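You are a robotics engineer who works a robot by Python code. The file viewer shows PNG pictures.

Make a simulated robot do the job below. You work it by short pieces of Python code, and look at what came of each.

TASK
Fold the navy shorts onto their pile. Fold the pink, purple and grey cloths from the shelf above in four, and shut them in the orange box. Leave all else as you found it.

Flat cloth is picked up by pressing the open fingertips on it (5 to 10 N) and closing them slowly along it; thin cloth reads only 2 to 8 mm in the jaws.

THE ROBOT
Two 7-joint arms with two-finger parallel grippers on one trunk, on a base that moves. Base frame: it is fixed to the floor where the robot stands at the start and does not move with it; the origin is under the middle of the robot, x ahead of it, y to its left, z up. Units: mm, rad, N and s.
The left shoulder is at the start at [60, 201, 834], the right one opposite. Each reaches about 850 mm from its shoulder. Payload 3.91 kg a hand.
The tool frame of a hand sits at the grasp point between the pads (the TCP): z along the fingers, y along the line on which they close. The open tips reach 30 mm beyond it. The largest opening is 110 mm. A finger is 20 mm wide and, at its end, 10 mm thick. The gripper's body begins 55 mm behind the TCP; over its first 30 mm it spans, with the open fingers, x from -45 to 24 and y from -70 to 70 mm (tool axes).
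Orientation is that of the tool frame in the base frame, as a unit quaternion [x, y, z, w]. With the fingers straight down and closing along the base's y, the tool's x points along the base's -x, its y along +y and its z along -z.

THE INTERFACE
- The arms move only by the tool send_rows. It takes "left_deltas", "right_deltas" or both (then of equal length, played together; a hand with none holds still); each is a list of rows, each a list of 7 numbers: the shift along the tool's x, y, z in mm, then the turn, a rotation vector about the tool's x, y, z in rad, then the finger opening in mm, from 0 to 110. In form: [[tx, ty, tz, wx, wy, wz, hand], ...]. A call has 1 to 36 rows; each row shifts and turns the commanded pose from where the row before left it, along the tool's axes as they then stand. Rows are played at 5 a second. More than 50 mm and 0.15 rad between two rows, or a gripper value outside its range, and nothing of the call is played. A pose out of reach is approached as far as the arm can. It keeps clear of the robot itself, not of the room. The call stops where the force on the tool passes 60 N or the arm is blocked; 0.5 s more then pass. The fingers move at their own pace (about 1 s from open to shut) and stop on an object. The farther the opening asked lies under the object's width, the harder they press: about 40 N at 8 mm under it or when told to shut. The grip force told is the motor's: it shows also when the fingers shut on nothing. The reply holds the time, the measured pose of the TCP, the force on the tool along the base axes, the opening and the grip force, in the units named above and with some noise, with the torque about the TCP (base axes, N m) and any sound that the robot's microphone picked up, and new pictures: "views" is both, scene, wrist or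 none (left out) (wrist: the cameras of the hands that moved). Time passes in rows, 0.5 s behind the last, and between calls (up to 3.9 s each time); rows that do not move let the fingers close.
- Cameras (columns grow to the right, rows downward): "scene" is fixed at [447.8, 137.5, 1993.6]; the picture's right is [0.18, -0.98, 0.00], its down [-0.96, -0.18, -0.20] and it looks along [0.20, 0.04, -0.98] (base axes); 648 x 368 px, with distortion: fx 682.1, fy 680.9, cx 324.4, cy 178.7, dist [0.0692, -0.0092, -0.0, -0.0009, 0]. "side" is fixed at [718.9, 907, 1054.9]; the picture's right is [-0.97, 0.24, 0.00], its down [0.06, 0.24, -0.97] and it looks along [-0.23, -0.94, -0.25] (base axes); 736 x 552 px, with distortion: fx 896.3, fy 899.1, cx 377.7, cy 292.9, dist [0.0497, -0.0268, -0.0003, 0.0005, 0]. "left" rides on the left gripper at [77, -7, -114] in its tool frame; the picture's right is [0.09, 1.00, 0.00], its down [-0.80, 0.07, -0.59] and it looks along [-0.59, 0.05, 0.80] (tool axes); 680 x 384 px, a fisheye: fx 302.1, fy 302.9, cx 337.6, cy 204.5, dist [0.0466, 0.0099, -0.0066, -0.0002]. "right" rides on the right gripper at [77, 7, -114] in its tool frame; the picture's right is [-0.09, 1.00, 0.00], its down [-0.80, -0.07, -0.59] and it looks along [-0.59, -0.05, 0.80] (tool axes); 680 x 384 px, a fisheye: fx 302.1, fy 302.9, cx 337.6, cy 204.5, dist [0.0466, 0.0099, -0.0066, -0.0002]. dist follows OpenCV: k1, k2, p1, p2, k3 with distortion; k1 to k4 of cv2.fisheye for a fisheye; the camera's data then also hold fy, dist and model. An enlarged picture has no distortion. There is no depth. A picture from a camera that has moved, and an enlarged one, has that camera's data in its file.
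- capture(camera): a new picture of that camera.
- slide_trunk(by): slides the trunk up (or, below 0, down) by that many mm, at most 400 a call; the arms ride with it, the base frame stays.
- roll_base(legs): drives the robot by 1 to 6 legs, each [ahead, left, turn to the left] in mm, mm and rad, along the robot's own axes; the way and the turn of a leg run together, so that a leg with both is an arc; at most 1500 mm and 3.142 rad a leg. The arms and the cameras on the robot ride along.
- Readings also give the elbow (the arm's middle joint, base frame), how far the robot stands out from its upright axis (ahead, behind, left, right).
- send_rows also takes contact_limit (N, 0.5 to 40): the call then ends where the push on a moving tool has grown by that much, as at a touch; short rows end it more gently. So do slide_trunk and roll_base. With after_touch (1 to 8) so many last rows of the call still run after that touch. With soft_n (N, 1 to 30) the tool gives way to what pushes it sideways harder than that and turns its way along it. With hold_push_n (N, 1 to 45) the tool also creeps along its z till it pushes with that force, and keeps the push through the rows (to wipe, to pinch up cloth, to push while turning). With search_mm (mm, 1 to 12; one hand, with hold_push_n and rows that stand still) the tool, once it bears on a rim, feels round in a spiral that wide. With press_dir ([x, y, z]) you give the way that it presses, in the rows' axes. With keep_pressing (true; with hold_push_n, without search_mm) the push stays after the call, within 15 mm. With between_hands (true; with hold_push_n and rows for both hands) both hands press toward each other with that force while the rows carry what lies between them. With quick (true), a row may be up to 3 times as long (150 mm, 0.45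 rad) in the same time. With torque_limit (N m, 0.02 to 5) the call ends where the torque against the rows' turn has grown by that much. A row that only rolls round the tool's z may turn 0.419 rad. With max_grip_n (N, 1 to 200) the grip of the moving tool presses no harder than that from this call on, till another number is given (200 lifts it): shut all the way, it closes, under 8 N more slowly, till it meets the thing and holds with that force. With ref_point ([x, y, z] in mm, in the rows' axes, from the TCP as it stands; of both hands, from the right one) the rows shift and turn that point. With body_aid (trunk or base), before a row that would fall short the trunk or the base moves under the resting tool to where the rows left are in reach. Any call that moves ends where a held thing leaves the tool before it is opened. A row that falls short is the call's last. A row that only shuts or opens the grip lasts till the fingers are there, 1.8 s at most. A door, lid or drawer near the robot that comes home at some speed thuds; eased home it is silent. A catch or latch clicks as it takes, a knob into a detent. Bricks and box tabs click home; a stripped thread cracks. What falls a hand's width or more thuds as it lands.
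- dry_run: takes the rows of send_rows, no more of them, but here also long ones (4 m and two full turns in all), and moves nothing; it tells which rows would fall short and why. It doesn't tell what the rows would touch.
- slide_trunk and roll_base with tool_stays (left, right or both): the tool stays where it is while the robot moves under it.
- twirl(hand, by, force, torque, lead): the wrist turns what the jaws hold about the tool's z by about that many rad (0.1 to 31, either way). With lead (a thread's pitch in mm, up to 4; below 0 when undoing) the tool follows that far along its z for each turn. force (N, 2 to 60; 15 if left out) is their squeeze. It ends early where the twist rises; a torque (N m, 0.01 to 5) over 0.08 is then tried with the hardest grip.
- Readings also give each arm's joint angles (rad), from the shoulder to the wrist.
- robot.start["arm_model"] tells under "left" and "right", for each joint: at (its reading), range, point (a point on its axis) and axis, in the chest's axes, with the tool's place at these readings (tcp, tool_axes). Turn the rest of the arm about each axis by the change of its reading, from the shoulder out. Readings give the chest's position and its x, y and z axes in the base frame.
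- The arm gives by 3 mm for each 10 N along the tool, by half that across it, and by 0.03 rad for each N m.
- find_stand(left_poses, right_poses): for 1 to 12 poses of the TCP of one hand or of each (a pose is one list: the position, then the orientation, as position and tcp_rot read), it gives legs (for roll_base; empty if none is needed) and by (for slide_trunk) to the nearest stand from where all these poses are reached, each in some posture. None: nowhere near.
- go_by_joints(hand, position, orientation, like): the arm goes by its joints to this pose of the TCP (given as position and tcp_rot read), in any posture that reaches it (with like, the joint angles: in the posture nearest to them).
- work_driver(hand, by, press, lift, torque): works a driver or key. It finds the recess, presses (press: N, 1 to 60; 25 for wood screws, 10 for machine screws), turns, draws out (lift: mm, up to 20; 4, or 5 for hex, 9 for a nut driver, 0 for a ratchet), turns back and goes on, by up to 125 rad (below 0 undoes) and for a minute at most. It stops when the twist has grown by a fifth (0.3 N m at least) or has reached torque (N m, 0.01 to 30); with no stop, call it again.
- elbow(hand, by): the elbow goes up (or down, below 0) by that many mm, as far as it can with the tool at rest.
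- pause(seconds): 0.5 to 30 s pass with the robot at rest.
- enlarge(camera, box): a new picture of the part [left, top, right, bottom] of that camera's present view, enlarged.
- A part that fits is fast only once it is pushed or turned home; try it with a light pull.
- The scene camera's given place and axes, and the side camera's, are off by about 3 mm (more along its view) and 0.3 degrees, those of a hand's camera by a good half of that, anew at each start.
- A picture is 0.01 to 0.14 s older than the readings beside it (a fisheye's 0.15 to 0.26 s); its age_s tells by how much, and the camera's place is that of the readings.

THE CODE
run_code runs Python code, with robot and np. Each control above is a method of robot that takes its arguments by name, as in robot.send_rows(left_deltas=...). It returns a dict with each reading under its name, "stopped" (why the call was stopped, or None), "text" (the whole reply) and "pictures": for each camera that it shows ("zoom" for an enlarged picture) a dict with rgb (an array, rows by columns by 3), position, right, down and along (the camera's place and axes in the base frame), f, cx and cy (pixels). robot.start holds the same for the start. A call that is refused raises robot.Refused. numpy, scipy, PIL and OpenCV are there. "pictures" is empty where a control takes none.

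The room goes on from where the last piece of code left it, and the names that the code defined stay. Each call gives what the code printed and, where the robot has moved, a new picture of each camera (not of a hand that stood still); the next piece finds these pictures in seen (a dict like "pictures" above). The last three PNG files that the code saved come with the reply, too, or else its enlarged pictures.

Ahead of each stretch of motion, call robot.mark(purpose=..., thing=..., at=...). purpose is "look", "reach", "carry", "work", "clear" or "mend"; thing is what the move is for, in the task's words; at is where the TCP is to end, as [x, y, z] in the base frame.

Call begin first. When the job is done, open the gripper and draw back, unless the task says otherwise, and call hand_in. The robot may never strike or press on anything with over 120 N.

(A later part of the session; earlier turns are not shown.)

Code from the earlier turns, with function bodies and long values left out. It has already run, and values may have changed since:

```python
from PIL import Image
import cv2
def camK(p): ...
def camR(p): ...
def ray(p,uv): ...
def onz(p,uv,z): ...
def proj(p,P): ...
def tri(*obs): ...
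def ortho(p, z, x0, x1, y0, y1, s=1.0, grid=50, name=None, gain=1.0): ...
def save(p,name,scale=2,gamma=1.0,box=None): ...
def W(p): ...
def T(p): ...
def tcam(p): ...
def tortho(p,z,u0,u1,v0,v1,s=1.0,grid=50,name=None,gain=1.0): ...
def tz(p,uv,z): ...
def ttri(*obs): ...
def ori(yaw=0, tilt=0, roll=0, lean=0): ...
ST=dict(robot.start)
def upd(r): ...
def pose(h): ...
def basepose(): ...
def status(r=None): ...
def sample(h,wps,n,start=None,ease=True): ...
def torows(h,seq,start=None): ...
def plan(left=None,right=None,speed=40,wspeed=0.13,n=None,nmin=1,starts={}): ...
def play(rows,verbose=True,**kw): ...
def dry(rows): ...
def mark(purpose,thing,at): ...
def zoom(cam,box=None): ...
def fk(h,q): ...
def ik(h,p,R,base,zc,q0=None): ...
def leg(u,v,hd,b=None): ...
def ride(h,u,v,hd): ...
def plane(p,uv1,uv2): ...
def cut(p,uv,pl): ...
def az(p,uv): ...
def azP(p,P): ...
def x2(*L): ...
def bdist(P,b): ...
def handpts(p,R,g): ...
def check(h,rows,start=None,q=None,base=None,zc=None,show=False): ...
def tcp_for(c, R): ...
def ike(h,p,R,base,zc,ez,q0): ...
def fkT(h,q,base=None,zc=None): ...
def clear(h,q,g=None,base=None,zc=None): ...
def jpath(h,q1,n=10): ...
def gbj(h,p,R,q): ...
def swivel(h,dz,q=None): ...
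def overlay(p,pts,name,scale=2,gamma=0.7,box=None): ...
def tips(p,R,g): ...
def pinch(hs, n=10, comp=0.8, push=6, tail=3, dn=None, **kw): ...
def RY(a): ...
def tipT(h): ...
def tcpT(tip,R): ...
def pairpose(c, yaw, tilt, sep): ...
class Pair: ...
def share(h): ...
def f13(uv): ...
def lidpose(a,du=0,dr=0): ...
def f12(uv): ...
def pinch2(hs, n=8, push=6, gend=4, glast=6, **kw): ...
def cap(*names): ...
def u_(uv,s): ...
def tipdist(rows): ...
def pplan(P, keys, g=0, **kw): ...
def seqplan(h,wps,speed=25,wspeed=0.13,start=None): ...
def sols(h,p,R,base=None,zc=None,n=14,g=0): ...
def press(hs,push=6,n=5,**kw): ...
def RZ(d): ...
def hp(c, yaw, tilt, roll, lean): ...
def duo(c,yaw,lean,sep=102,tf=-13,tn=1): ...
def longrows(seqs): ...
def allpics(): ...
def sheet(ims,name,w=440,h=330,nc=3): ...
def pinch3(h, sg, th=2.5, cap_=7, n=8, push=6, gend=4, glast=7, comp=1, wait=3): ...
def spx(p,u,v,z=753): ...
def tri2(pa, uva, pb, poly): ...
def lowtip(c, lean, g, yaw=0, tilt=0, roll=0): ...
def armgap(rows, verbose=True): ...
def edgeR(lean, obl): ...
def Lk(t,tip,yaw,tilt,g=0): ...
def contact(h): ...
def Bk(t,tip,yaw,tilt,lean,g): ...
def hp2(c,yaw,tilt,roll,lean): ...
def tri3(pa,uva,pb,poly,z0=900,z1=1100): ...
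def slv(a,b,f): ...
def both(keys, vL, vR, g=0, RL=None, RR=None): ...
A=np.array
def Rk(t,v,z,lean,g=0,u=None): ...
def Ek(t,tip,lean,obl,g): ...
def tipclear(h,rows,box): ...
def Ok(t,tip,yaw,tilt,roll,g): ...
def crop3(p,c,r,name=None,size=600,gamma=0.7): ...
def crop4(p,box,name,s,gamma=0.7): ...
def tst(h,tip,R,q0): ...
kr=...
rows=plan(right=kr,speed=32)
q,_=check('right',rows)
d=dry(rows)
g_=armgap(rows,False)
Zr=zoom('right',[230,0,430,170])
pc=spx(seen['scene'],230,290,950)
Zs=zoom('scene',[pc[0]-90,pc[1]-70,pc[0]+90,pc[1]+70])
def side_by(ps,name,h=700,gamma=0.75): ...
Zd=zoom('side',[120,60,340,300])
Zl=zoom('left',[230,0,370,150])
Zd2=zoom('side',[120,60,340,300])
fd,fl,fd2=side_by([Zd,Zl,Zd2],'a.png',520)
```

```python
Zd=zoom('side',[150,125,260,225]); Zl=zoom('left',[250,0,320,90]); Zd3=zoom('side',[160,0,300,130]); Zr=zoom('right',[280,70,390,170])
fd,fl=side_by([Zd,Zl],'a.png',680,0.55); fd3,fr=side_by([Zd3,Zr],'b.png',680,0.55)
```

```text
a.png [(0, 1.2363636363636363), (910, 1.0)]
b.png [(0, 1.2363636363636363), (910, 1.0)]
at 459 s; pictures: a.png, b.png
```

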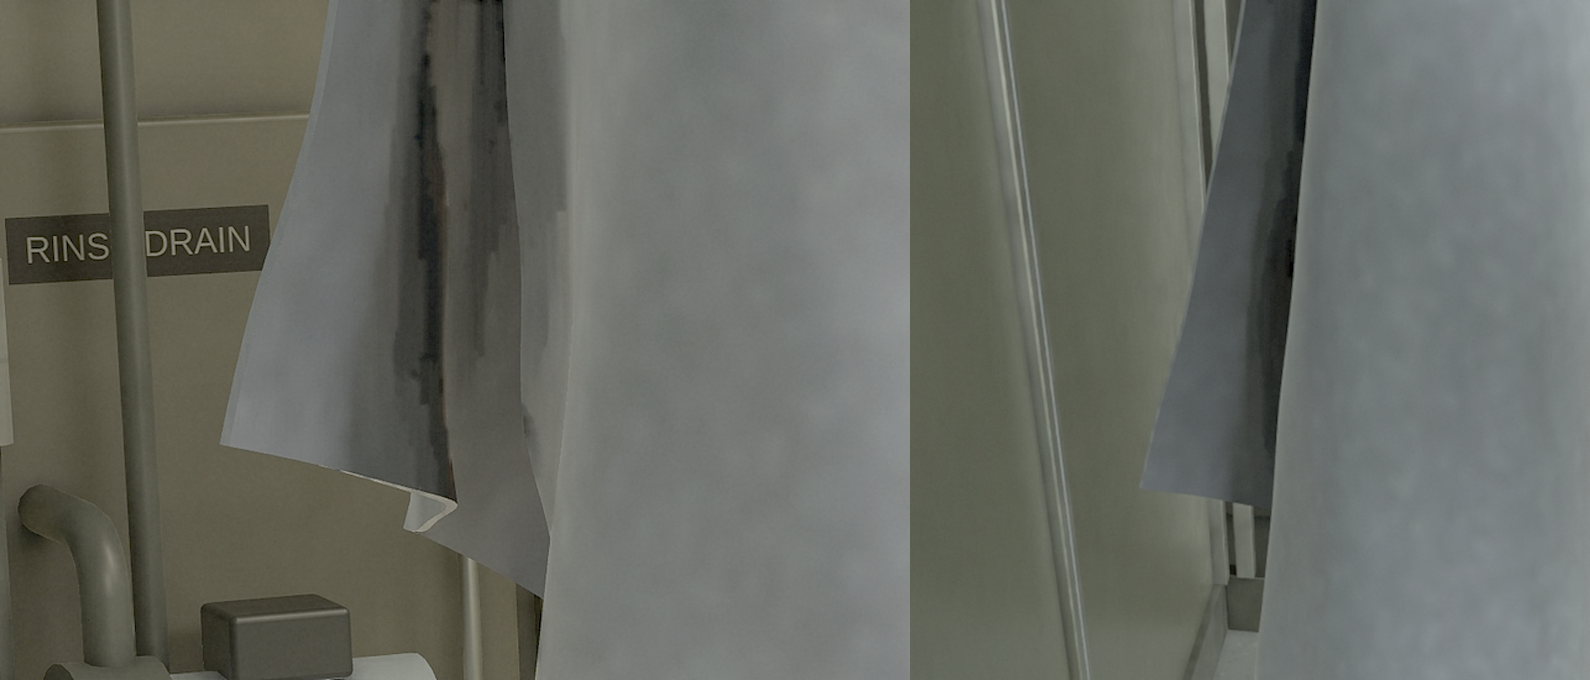

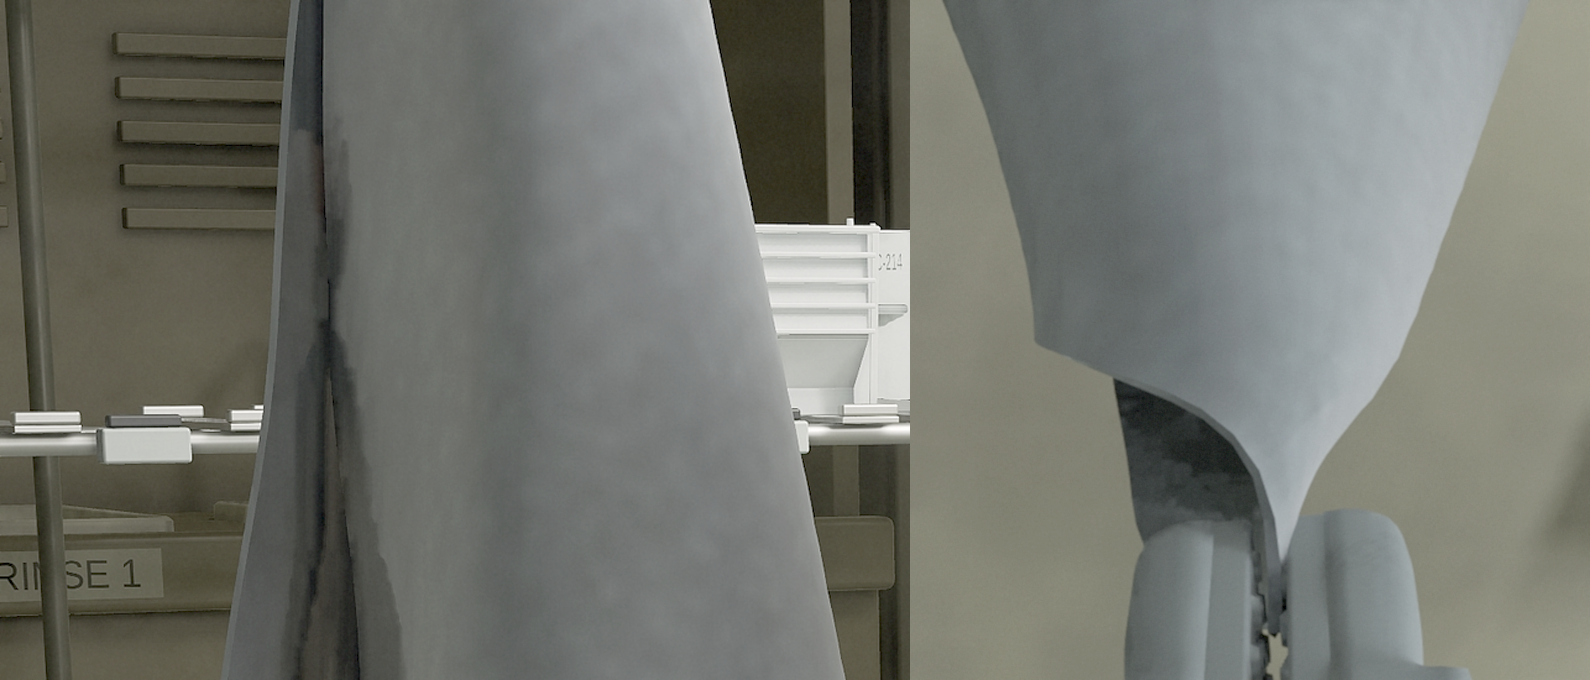

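```python
c1,e1=ttri((Zd,fd((220,444))),(Zl,fl((1141,487)))); print(c1,e1)
pl_=[fl(p) for p in[(1141,487),(1180,330),(1210,190),(1245,0)]]
E=[tri3(Zd,fd(p),Zl,pl_) for p in[(240,355),(260,280),(298,160),(328,5)]]; print(E)
pb_=[fl(p) for p in[(1141,487),(1225,497),(1270,506)]]
Bq=[tri3(Zl,fl(p),Zd,[fd(q) for q in[(220,444),(320,466),(400,487),(455,502)]]) for p in[(1180,492),(1225,497),(1268,506)]]; print(Bq)
t=tcam(Zr); print(t['position'].round())
print((proj(t,A([c1]+E))+[910,0]).round())
for z in(1100,1140,1170): print(z,tz(Zr,[fr(p) for p in[(1035,345),(1113,380),(1143,540),(1240,450)]],z).tolist())
print(tipT('right'))
# the upper part of that edge as the side camera sees it, cut with planes v=const
for v in(270,285,300): print(v,cut(Zd3,A([fd3(p) for p in[(222,678),(262,400),(292,2)]]),(A([0,1,0.]),v)).tolist())
```

```text
[290.  298.  963.5] [0.6, 0.6]
[array([286.9, 297.5, 972.6]), array([284.7, 299.9, 980. ]), array([279.7, 298.8, 993. ]), array([ 274.7,  296.4, 1009.1])]
[array([283.2, 289.9, 960.7]), array([274.5, 282.1, 957.6]), array([265.3, 277.5, 954.5])]
[ 138.  272. 1317.]
[[1155.  127.]
 [1155.  131.]
 [1168.  139.]
 [1168.  143.]
 [1159.  152.]]
1100 [[264.9, 278.5, 1100.0], [267.6, 289.8, 1100.0], [293.0, 299.6, 1100.0], [274.2, 309.8, 1100.0]]
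1140 [[241.5, 277.2, 1140.0], [243.7, 286.5, 1140.0], [264.5, 294.4, 1140.0], [249.2, 302.8, 1140.0]]
1170 [[224.0, 276.3, 1170.0], [225.8, 284.0, 1170.0], [243.1, 290.6, 1170.0], [230.4, 297.5, 1170.0]]
[ 234.7866996   299.84010091 1187.63208241]
270 [[266.0, 270.0, 1004.0], [258.0, 270.0, 1043.0], [251.0, 270.0, 1097.0]]
285 [[271.0, 285.0, 1005.0], [263.0, 285.0, 1043.0], [256.0, 285.0, 1096.0]]
300 [[276.0, 300.0, 1006.0], [269.0, 300.0, 1043.0], [262.0, 300.0, 1095.0]]
at 459 s; pictures: none, as the robot has not moved
```

```python
tr=tipT('right'); cpred=tr+RZ(50).apply(c1-tr); print(cpred)
kr=[Ok(1,tr,70,10,0,0)]
kl=[Lk(1,cpred+[-2,62,14],-88,80,34)]
rows=plan(left=kl,right=kr,n=14); check('right',rows); check('left',rows); d=dry(rows); g_=armgap(rows,False); print(g_)
if 'every row' in d['text']:
    mark('reach','grey cloth',kl[-1][1]); r=play(rows); r=upd(robot.pause(seconds=3))
    pc=proj(tcam(seen['side']),A([cpred]))[0]
    Zd=zoom('side',[pc[0]-70,pc[1]-90,pc[0]+110,pc[1]+60]); Zl=zoom('left',[250,0,430,190])
    fd,fl=side_by([Zd,Zl],'a.png',680,0.6)
```

```text
[271.68672407 340.9531488  963.5       ]
right ik err 0.0 joint margin 0.57 {} elbow [ -29.   74. 1415.] q [ 0.28  0.23  0.88  1.62 -0.36  1.44 -0.58]
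left ik err 0.0 joint margin 0.6 {} elbow [ 156.  743. 1291.] q [0.25 0.89 0.12 1.92 1.22 1.04 0.39]
14 rows: every row is in reach
217.80422837443905
stopped: None | ["left joints allow a turn about the tool's z of: [5.236, -2.618]", "right joints allow a turn about the tool's z of: [3.665, -2.967]"]
left p [269.7 431.5 982.8] z [ 0.03 -0.98 -0.17] y [-1.   -0.04  0.  ] F [-0.5  0.5  0.1] gap 35.7 grip 0.1 elbow [ 155.  745. 1291.] q [0.26 0.89 0.13 1.92 1.22 1.03 0.39]
right p [ 233.4  294.5 1217.9] z [ 0.06  0.16 -0.99] y [-0.94  0.34 -0.  ] F [-0.5  0.3 -0.6] gap 1.7 grip 39.8 elbow [ -28.   71. 1413.] q [ 0.31  0.24  0.93  1.62 -0.38  1.45 -0.56]
base [-1.58671e+02  4.09307e+02 -5.00000e-03] trunk [-556.0, 34.0] out [480.0, 290.0, 410.0, 420.0] t 462.6
a.png [(0, 1.2363636363636363), (910, 1.0)]
at 466 s; pictures: scene, right, left, side, a.png
```

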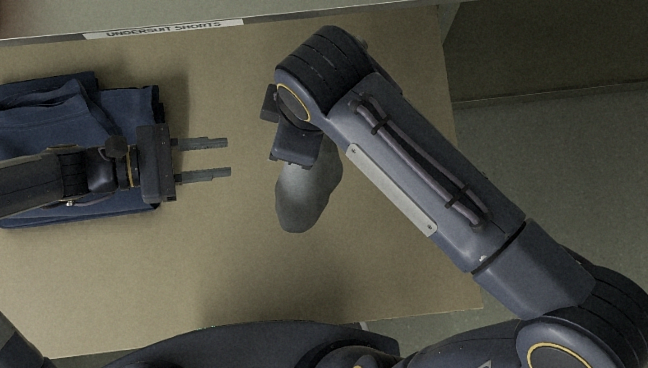

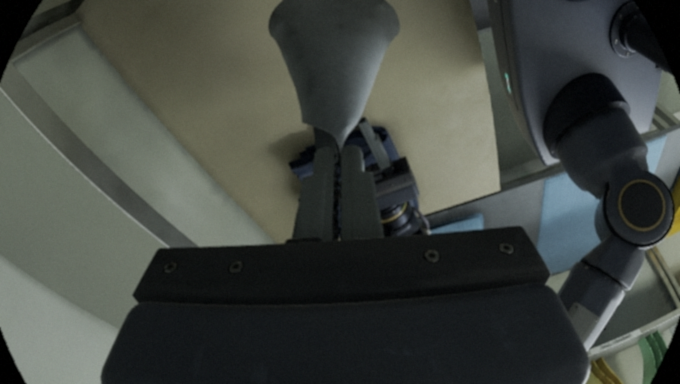

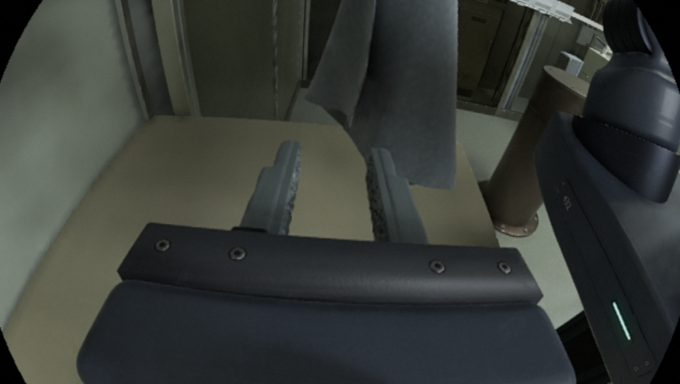

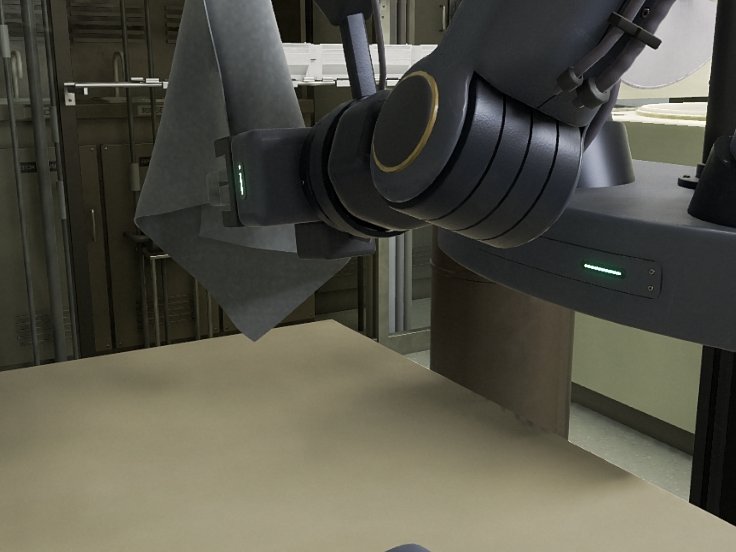

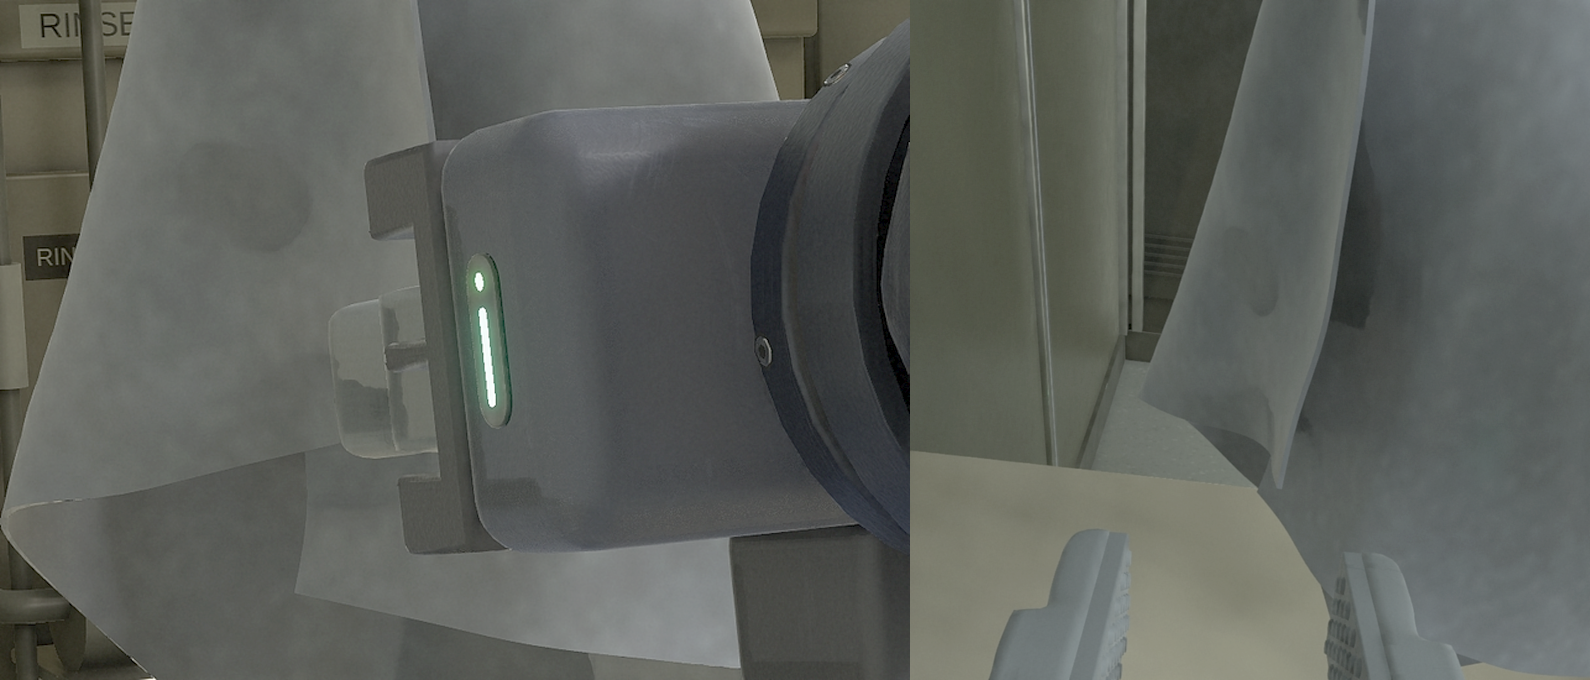

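```python
Zd=zoom('side',[120,130,370,350]); Zl=zoom('left',[290,40,470,210]); Zr=zoom('right',[250,0,420,170])
pc=spx(seen['scene'],230,290,950); Zs=zoom('scene',[pc[0]-70,pc[1]-70,pc[0]+70,pc[1]+70])
fd,fl=side_by([Zd,Zl],'a.png',720,0.6); fr,fs=side_by([Zr,Zs],'b.png',560,0.6)
```

```text
a.png [(0, 1.309090909090909), (963, 1.0588235294117647)]
b.png [(0, 0.8235294117647058), (560, 1.5053763440860215)]
at 466 s; pictures: a.png, b.png
```

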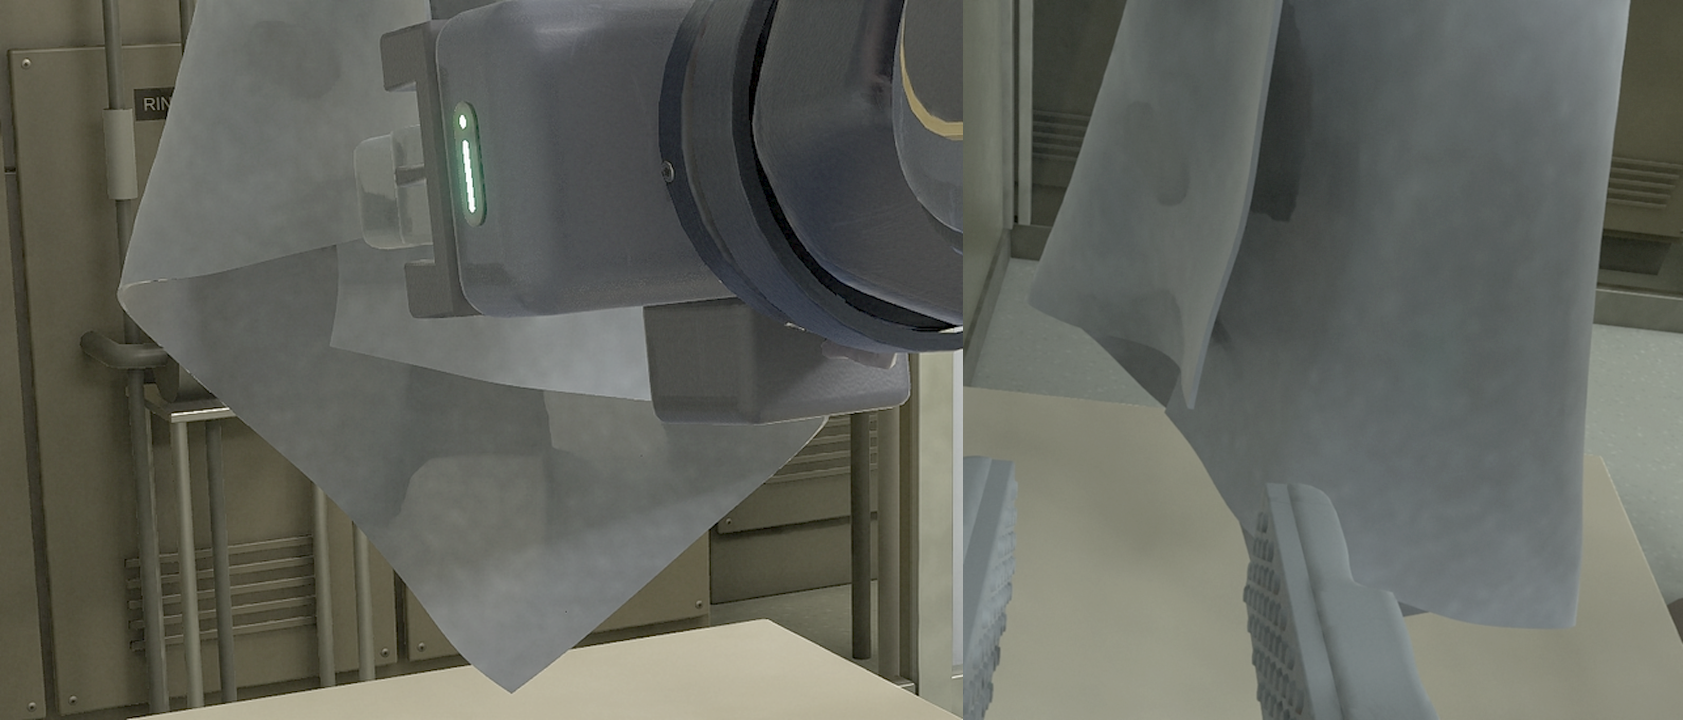

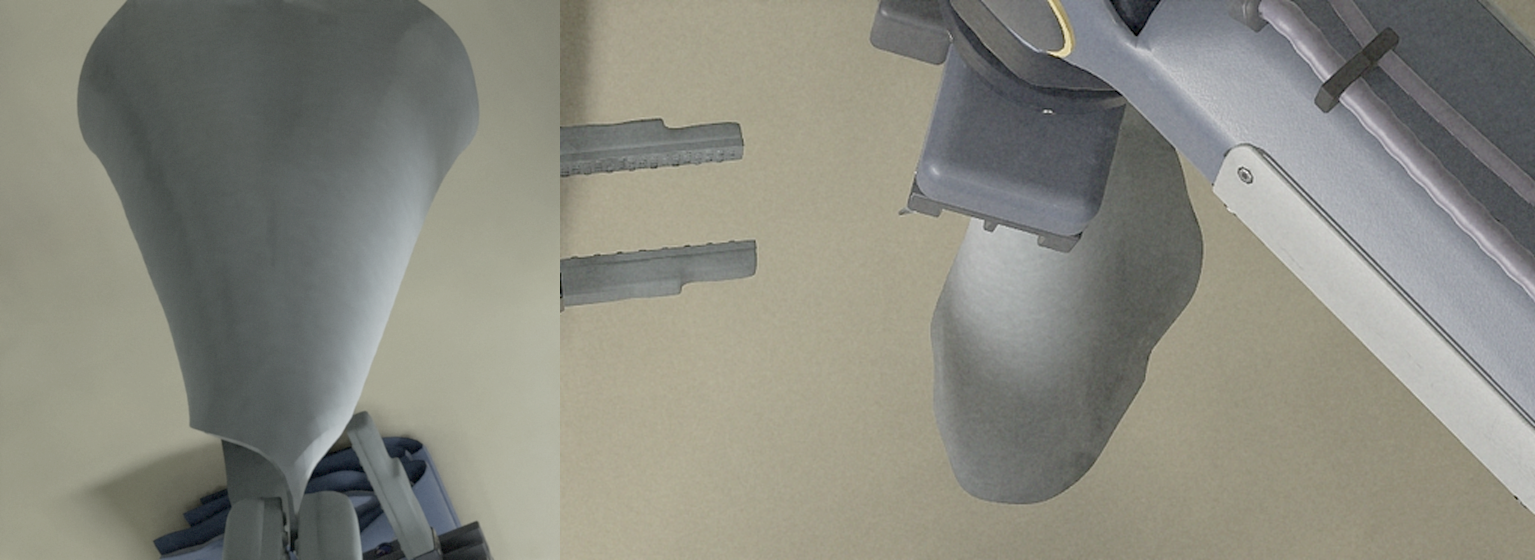

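```python
print('corner2',ttri((Zl,fl((1189,408))),(Zs,fs((899,212)))))
print('corner1?',ttri((Zd,fd((331,345))),(Zl,fl((1166,410)))))
print('fold +u',ttri((Zd,fd((119,295))),(Zl,fl((1029,302)))))
pd=[fd(p) for p in[(331,345),(420,366),(500,383),(570,393),(650,401)]]
for p in[(1166,410),(1200,460),(1240,520)]: print(p,tri3(Zl,fl(p),Zd,pd))
pd2=[fd(p) for p in[(119,295),(200,375),(310,480),(400,570),(512,692)]]
for p in[(1085,330),(1130,368),(1166,402),(1200,460),(1240,520)]: print('back',p,tri3(Zl,fl(p),Zd,pd2))
pd3=[fd(p) for p in[(125,285),(200,275),(280,257),(355,240)]]
for p in[(1085,328),(1140,342),(1178,365)]: print('flap2 bottom',p,tri3(Zl,fl(p),Zd,pd3))
# where the side camera's ray to the lower corner runs in the left picture
for v in(260,270,280,290,300,310,320):
    x=cut(Zd,A([fd((331,345))]),(A([0,1,0.]),v)); px=proj(tcam(Zl),x)[0]*1.0588+[963,0]; print(v,x[0],px.round())
```

```text
corner2 (array([262.1, 344.8, 963.4]), [0.3, 0.3])
corner1? (array([265.2, 284.5, 925. ]), [0.3, 0.3])
fold +u (array([305.9, 254.4, 936. ]), [0.2, 0.2])
(1166, 410) [265.2 284.5 925. ]
(1200, 460) [255.9 303.1 923.4]
(1240, 520) [245.2 325.4 922.1]
back (1085, 330) [291.3 238.5 921.3]
back (1130, 368) [276.4 230.7 905.1]
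back (1166, 402) [264.5 226.3 892.5]
back (1200, 460) [250.7 233.2 875.8]
back (1240, 520) [235.1 238.2 857.2]
flap2 bottom (1085, 328) [288.5 279.9 943.8]
flap2 bottom (1140, 342) [274.  292.8 948.6]
flap2 bottom (1178, 365) [265.1 307.  952.1]
260 [257. 260. 920.] [1197.  383.]
270 [260. 270. 922.] [1186.  394.]
280 [263. 280. 924.] [1175.  406.]
290 [267. 290. 926.] [1160.  418.]
300 [270. 300. 928.] [1147.  432.]
310 [274. 310. 930.] [1130.  446.]
320 [277. 320. 932.] [1115.  461.]
at 466 s; pictures: none, as the robot has not moved
```

```python
for vR in(110,170):
  for yw_ in(155,170):
    q=A(ST['right_joint angles']); print('vR',vR,'yaw',yw_)
    for u,z,a in((290,1075,10),(335,1010,12),(230,893,5),(135,838,0),(235,817,-12),(310,769,-22)): q=tst('right',(u,vR,z),RY(a)*ori(yw_,0,0),q)
q=A(ST['left_joint angles'])
for u,z,a in((290,1075,10),(335,1010,12),(230,893,0),(135,838,-8),(235,817,-14),(310,769,-22)): q=tst('left',(u,370,z),RY(a)*ori(-90,12,180),q)
```

```text
vR 110 yaw 155
right (290, 110, 1075) err 0.0 m 0.68 [ 1.    0.37  1.18  1.77 -0.78  1.2  -2.32] [-3.600e+01  1.000e+00  1.372e+03]
right (335, 110, 1010) err 0.0 m 0.79 [ 0.86  0.58  1.03  1.74 -0.99  1.09 -2.21] [  18.  -22. 1331.]
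right (230, 110, 893) err 0.0 m 0.56 [ 0.98  0.63  0.89  2.1  -1.21  0.87 -2.01] [  10.  -42. 1312.]
right (135, 110, 838) err 0.0 m 0.32 [ 1.07  0.67  0.77  2.33 -1.47  0.76 -1.82] [-1.000e+00 -5.700e+01  1.299e+03]
right (235, 110, 817) err 0.0 m 0.84 [ 0.84  0.97  0.77  1.81 -1.19  1.14 -2.09] [  84.  -54. 1222.]
right (310, 110, 769) err 0.0 m 0.61 [ 0.65  1.27  0.71  1.27 -1.12  1.4  -2.3 ] [ 156.  -11. 1142.]
vR 110 yaw 170
right (290, 110, 1075) err 0.0 m 0.46 [ 1.04  0.42  1.26  1.77 -0.83  1.23 -2.55] [ -33.  -10. 1363.]
right (335, 110, 1010) err 0.0 m 0.56 [ 0.9   0.61  1.1   1.74 -1.04  1.13 -2.44] [  20.  -31. 1320.]
right (230, 110, 893) err 0.0 m 0.56 [ 1.02  0.67  0.96  2.1  -1.25  0.92 -2.25] [   7.  -53. 1300.]
right (135, 110, 838) err 0.0 m 0.32 [ 1.13  0.71  0.84  2.33 -1.49  0.82 -2.07] [  -8.  -68. 1286.]
right (235, 110, 817) err 0.0 m 0.67 [ 0.87  1.    0.82  1.81 -1.22  1.18 -2.34] [  81.  -60. 1211.]
right (310, 110, 769) err 0.0 m 0.45 [ 0.67  1.28  0.76  1.27 -1.16  1.43 -2.55] [ 153.  -15. 1134.]
vR 170 yaw 155
right (290, 170, 1075) err 0.0 m 0.81 [ 0.79  0.38  1.11  1.81 -0.79  1.2  -2.14] [ -12.   15. 1376.]
right (335, 170, 1010) err 0.0 m 0.87 [ 0.68  0.58  0.96  1.78 -1.    1.08 -2.04] [  43.   -0. 1337.]
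right (230, 170, 893) err 0.0 m 0.51 [ 0.76  0.66  0.82  2.14 -1.24  0.87 -1.79] [  48.  -18. 1316.]
right (135, 170, 838) err 0.0 m 0.27 [ 0.82  0.73  0.71  2.38 -1.53  0.79 -1.52] [  52.  -34. 1293.]
right (235, 170, 817) err 0.0 m 0.8 [ 0.7   1.01  0.75  1.85 -1.19  1.13 -1.92] [ 116.  -29. 1219.]
right (310, 170, 769) err 0.0 m 0.63 [ 0.55  1.3   0.71  1.31 -1.1   1.38 -2.17] [ 175.   14. 1140.]
vR 170 yaw 170
right (290, 170, 1075) err 0.0 m 0.64 [ 0.84  0.43  1.2   1.81 -0.84  1.23 -2.37] [  -8.    4. 1366.]
right (335, 170, 1010) err 0.0 m 0.73 [ 0.72  0.62  1.04  1.78 -1.05  1.13 -2.27] [  46.  -10. 1326.]
right (230, 170, 893) err 0.0 m 0.51 [ 0.81  0.7   0.9   2.14 -1.28  0.92 -2.03] [  47.  -31. 1302.]
right (135, 170, 838) err 0.0 m 0.27 [ 0.88  0.77  0.79  2.38 -1.55  0.85 -1.78] [  47.  -47. 1279.]
right (235, 170, 817) err 0.0 m 0.8 [ 0.74  1.04  0.81  1.85 -1.23  1.17 -2.17] [ 114.  -37. 1207.]
right (310, 170, 769) err 0.0 m 0.58 [ 0.58  1.32  0.76  1.31 -1.14  1.41 -2.42] [ 173.    9. 1131.]
left (290, 370, 1075) err 0.0 m 1.0 [-1.21  0.7  -0.89  1.66  0.41  0.94  1.77] [ -23.  506. 1425.]
left (335, 370, 1010) err 0.0 m 1.03 [-1.03  0.84 -0.78  1.62  0.5   0.78  1.65] [  29.  483. 1399.]
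left (230, 370, 893) err 0.0 m 0.76 [-0.95  0.93 -0.58  1.89  0.65  0.58  1.56] [  58.  471. 1378.]
left (135, 370, 838) err 0.0 m 0.58 [-0.88  0.99 -0.38  2.08  0.78  0.42  1.48] [  80.  467. 1361.]
left (235, 370, 817) err 0.0 m 0.88 [-0.73  1.17 -0.48  1.66  0.65  0.77  1.54] [ 133.  459. 1307.]
left (310, 370, 769) err 0.0 m 0.61 [-0.53  1.44 -0.51  1.15  0.59  1.1   1.63] [ 189.  463. 1211.]
at 466 s; pictures: none, as the robot has not moved
```

```python
Zl=zoom('left',[290,40,470,210]); 
kl=[Lk(0.55,(262,362,972),-88,80,30),Lk(1,(262.5,325.5,968.5),-88,80,27)]
rows=plan(left=kl,speed=20); rows['left']+=[[0,0,0,0,0,0,0]]; d=dry(rows)
if 'every row' in d['text']:
    mark('reach','grey cloth',kl[-1][1]); r=play(rows)
    Zl2=zoom('left',[270,60,420,220]); Zd=zoom('side',[100,90,330,330]); side_by([Zl,Zl2,Zd],'a.png',520,0.6)
```

```text
6 rows: every row is in reach
stopped: None | ["left joints allow a turn about the tool's z of: [5.236, -2.618]"]
left p [261.  355.1 973.1] z [ 0.03 -0.98 -0.18] y [-1.   -0.03  0.  ] F [-0.3  0.6 -0.2] gap 2.0 grip 39.8 elbow [ 181.  712. 1273.] q [0.15 0.99 0.23 1.94 1.4  0.87 0.28]
right p [ 233.4  294.4 1217.9] z [ 0.06  0.16 -0.99] y [-0.94  0.34 -0.  ] F [-0.5  0.3 -0.7] gap 1.7 grip 39.8 elbow [ -28.   71. 1413.] q [ 0.31  0.24  0.93  1.62 -0.38  1.45 -0.56]
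base [-1.58671e+02  4.09307e+02 -5.00000e-03] trunk [-556.0, 34.0] out [480.0, 290.0, 380.0, 420.0] t 468.9
a.png [(0, 0.7647058823529411), (520, 0.7647058823529411), (1040, 0.9454545454545454)]
at 469 s; pictures: scene, left, side, a.png
```

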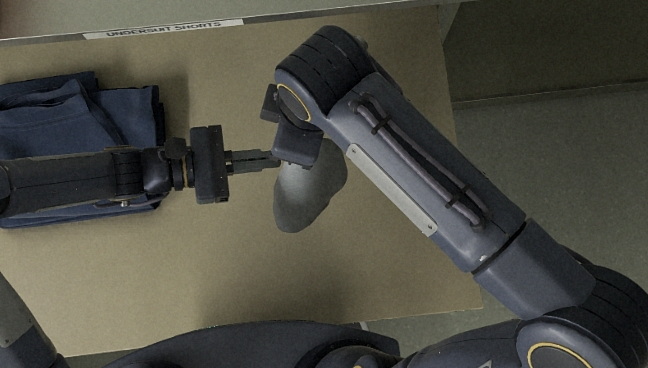

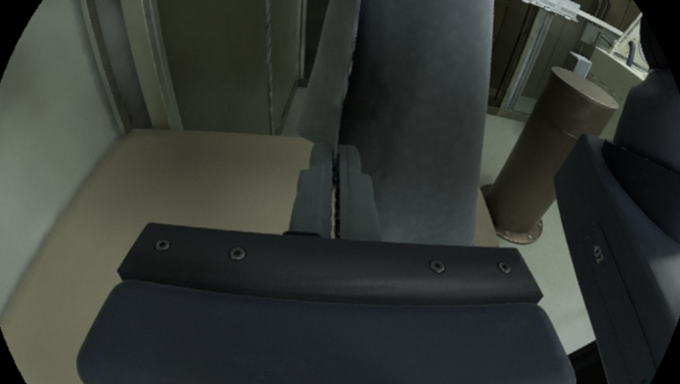

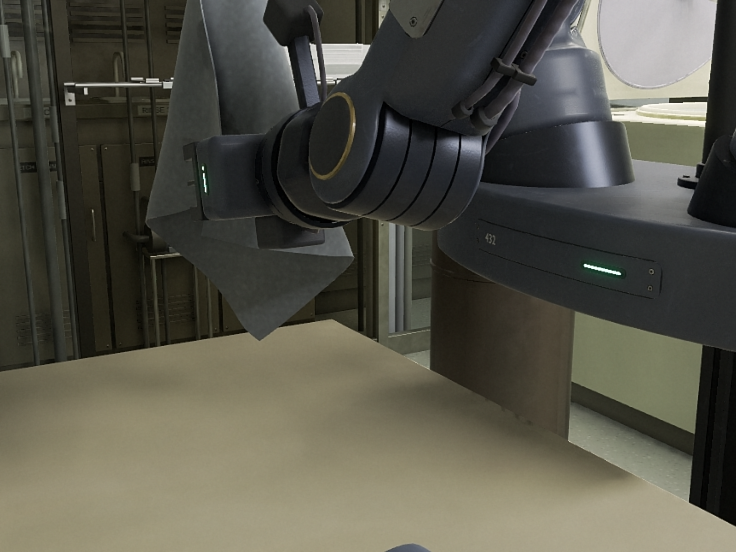

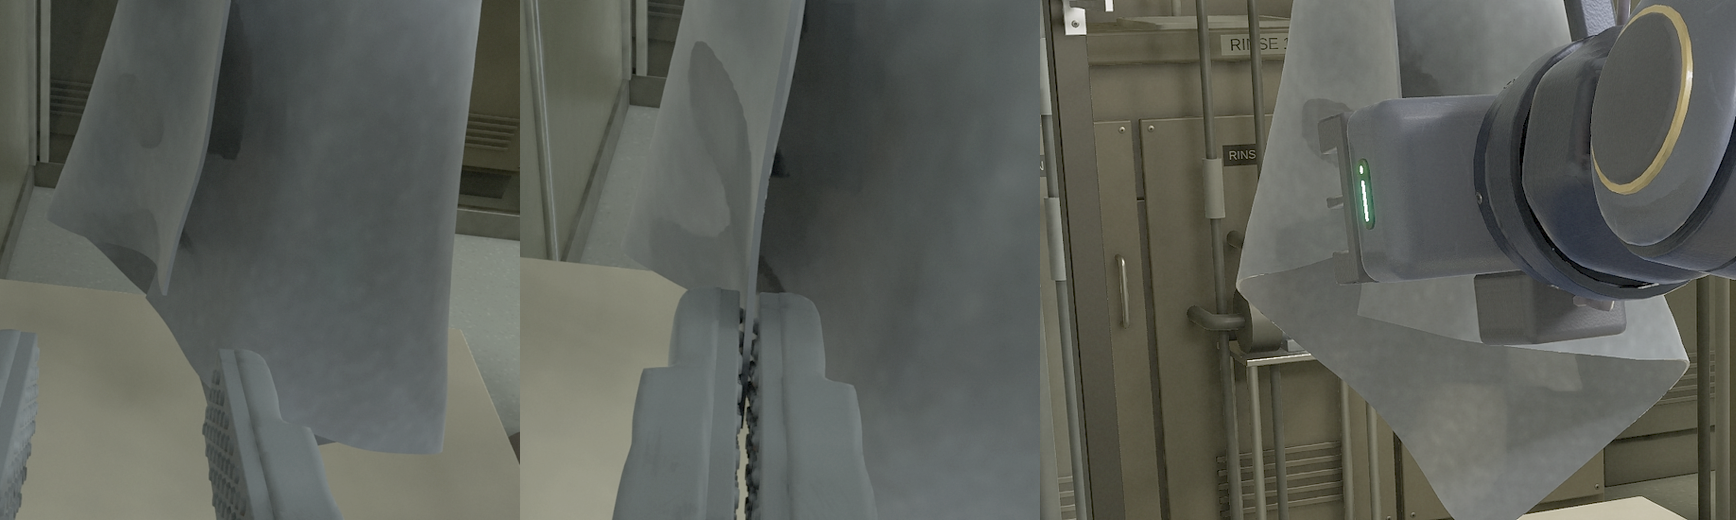

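```python
kl=[];kr=[]
for t,Rt,ph,yw_,tl_,lt in[(0.3,(245,255,1183),33,108,8,62),(0.6,(258,187,1158),61,142,5,38),(0.85,(266,140,1112),82,164,1,19),(1,(270,125,1085),90,172,0,12)]:
    Lt=A(Rt)+212*A([0.07*(1-t),np.sin(np.radians(ph)),-np.cos(np.radians(ph))])
    kr.append(Ok(t,Rt,yw_,tl_,0,0)); kl.append(Lk(t,Lt,-90,lt))
rows=plan(left=kl,right=kr,speed=30); check('right',rows); check('left',rows); d=dry(rows); g_=armgap(rows); print(tipdist(rows))
if 'every row' in d['text'] and g_>20:
    mark('work','grey cloth',kr[-1][1]); r=play(rows); r=upd(robot.pause(seconds=1.5))
    Zd=zoom('side',[60,0,400,400]); Zl=zoom('left'); Zr=zoom('right'); side_by([Zd,Zl,Zr],'a.png',560,0.7)
```

```text
right ik err 0.0 joint margin 0.37 {'shelf': (28, 18)} elbow [ -12.   -2. 1363.] q [ 0.89  0.44  1.16  1.69 -0.74  1.43 -2.58]
left ik err 0.0 joint margin 0.66 {'shelf': (61, 18)} elbow [  26.  548. 1421.] q [-0.92  0.65 -0.41  1.5   0.14  1.11  2.08]
19 rows: every row is in reach
arm gap [159. 162. 166. 169. 172. 172. 170. 166. 155. 145. 136. 127. 117. 106.
  97.  90.  86.  83.  80.]
[223. 220. 217. 216. 214. 212. 210. 208. 208. 209. 211. 213. 213. 212.
 212. 212. 212. 212. 212.]
stopped: None | ["left joints allow a turn about the tool's z of: [5.934, -1.571]", "right joints allow a turn about the tool's z of: [5.76, -0.698]"]
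left p [ 268.8  343.7 1114.8] z [ 0.01 -0.21 -0.98] y [-1.   -0.   -0.01] F [-0.3  0.4  0.2] gap 2.0 grip 39.7 elbow [  24.  555. 1423.] q [-0.91  0.63 -0.39  1.52  0.12  1.1   2.1 ]
right p [ 271.3  126.5 1114.6] z [ 0.    0.01 -1.  ] y [-0.13 -0.99 -0.01] F [-0.3  0.3 -0.4] gap 1.7 grip 40.3 elbow [ -12.   -3. 1363.] q [ 0.88  0.44  1.17  1.69 -0.74  1.43 -2.58]
base [-1.58671e+02  4.09307e+02 -5.00000e-03] trunk [-556.0, 34.0] out [540.0, 290.0, 300.0, 490.0] t 473.8
a.png [(0, 1.018181818181818), (749, 0.8235294117647058), (1309, 0.8235294117647058)]
at 475 s; pictures: scene, right, left, side, a.png
```

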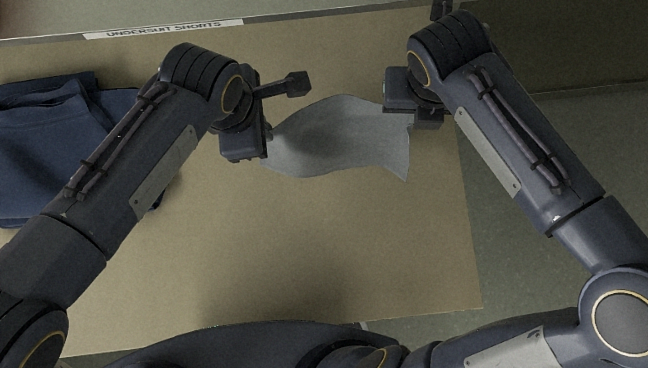

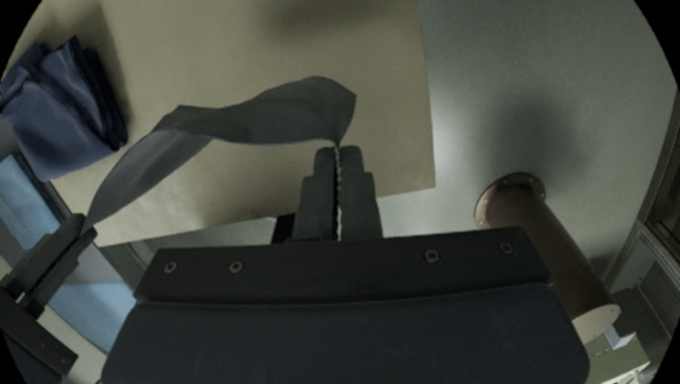

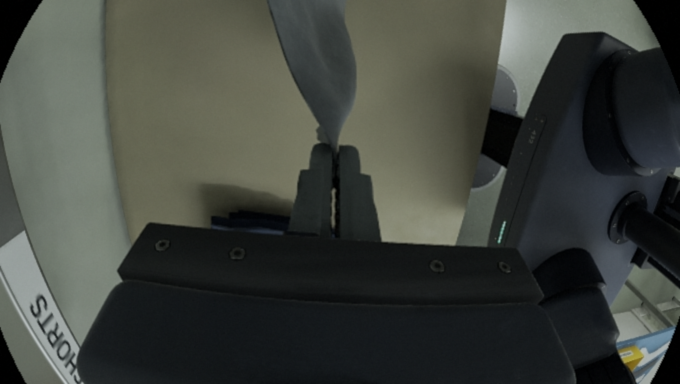

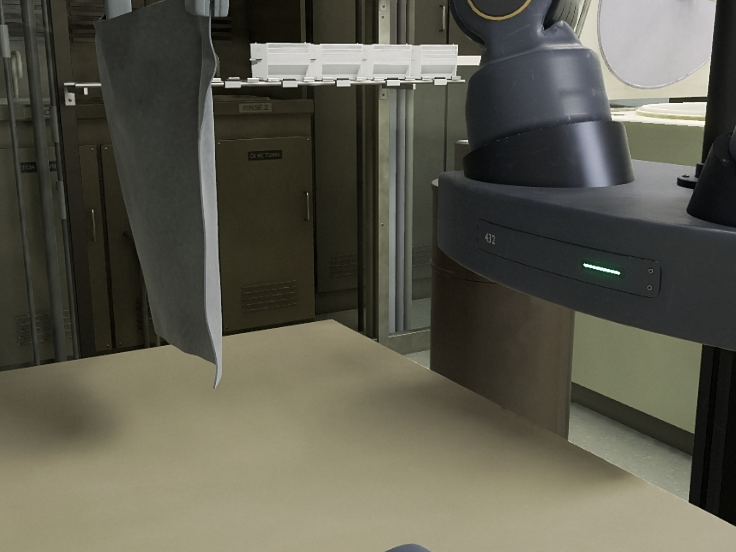

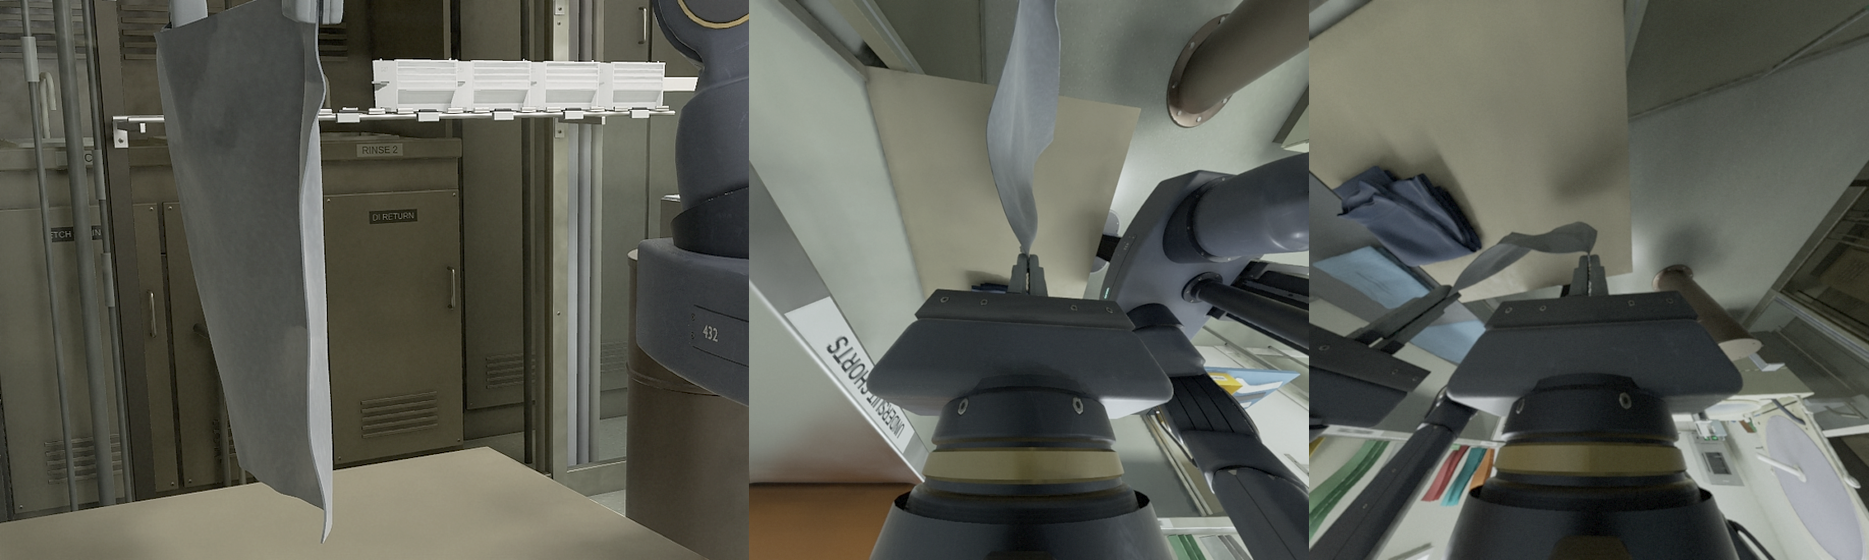

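```python
r=upd(robot.pause(seconds=2))
Zs=zoom('scene',[245,70,435,200]); Zr=zoom('right',[60,50,380,250]); Zd=zoom('side',[60,0,290,400]); Zl=zoom('left',[230,0,420,170])
fs,fr=side_by([Zs,Zr],'a.png',640,0.6); fd,fl=side_by([Zd,Zl],'b.png',700,0.6)
```

```text
a.png [(0, 1.7204301075268817), (1115, 0.9411764705882353)]
b.png [(0, 1.2727272727272727), (937, 1.0294117647058822)]
at 477 s; pictures: scene, side, a.png, b.png
```

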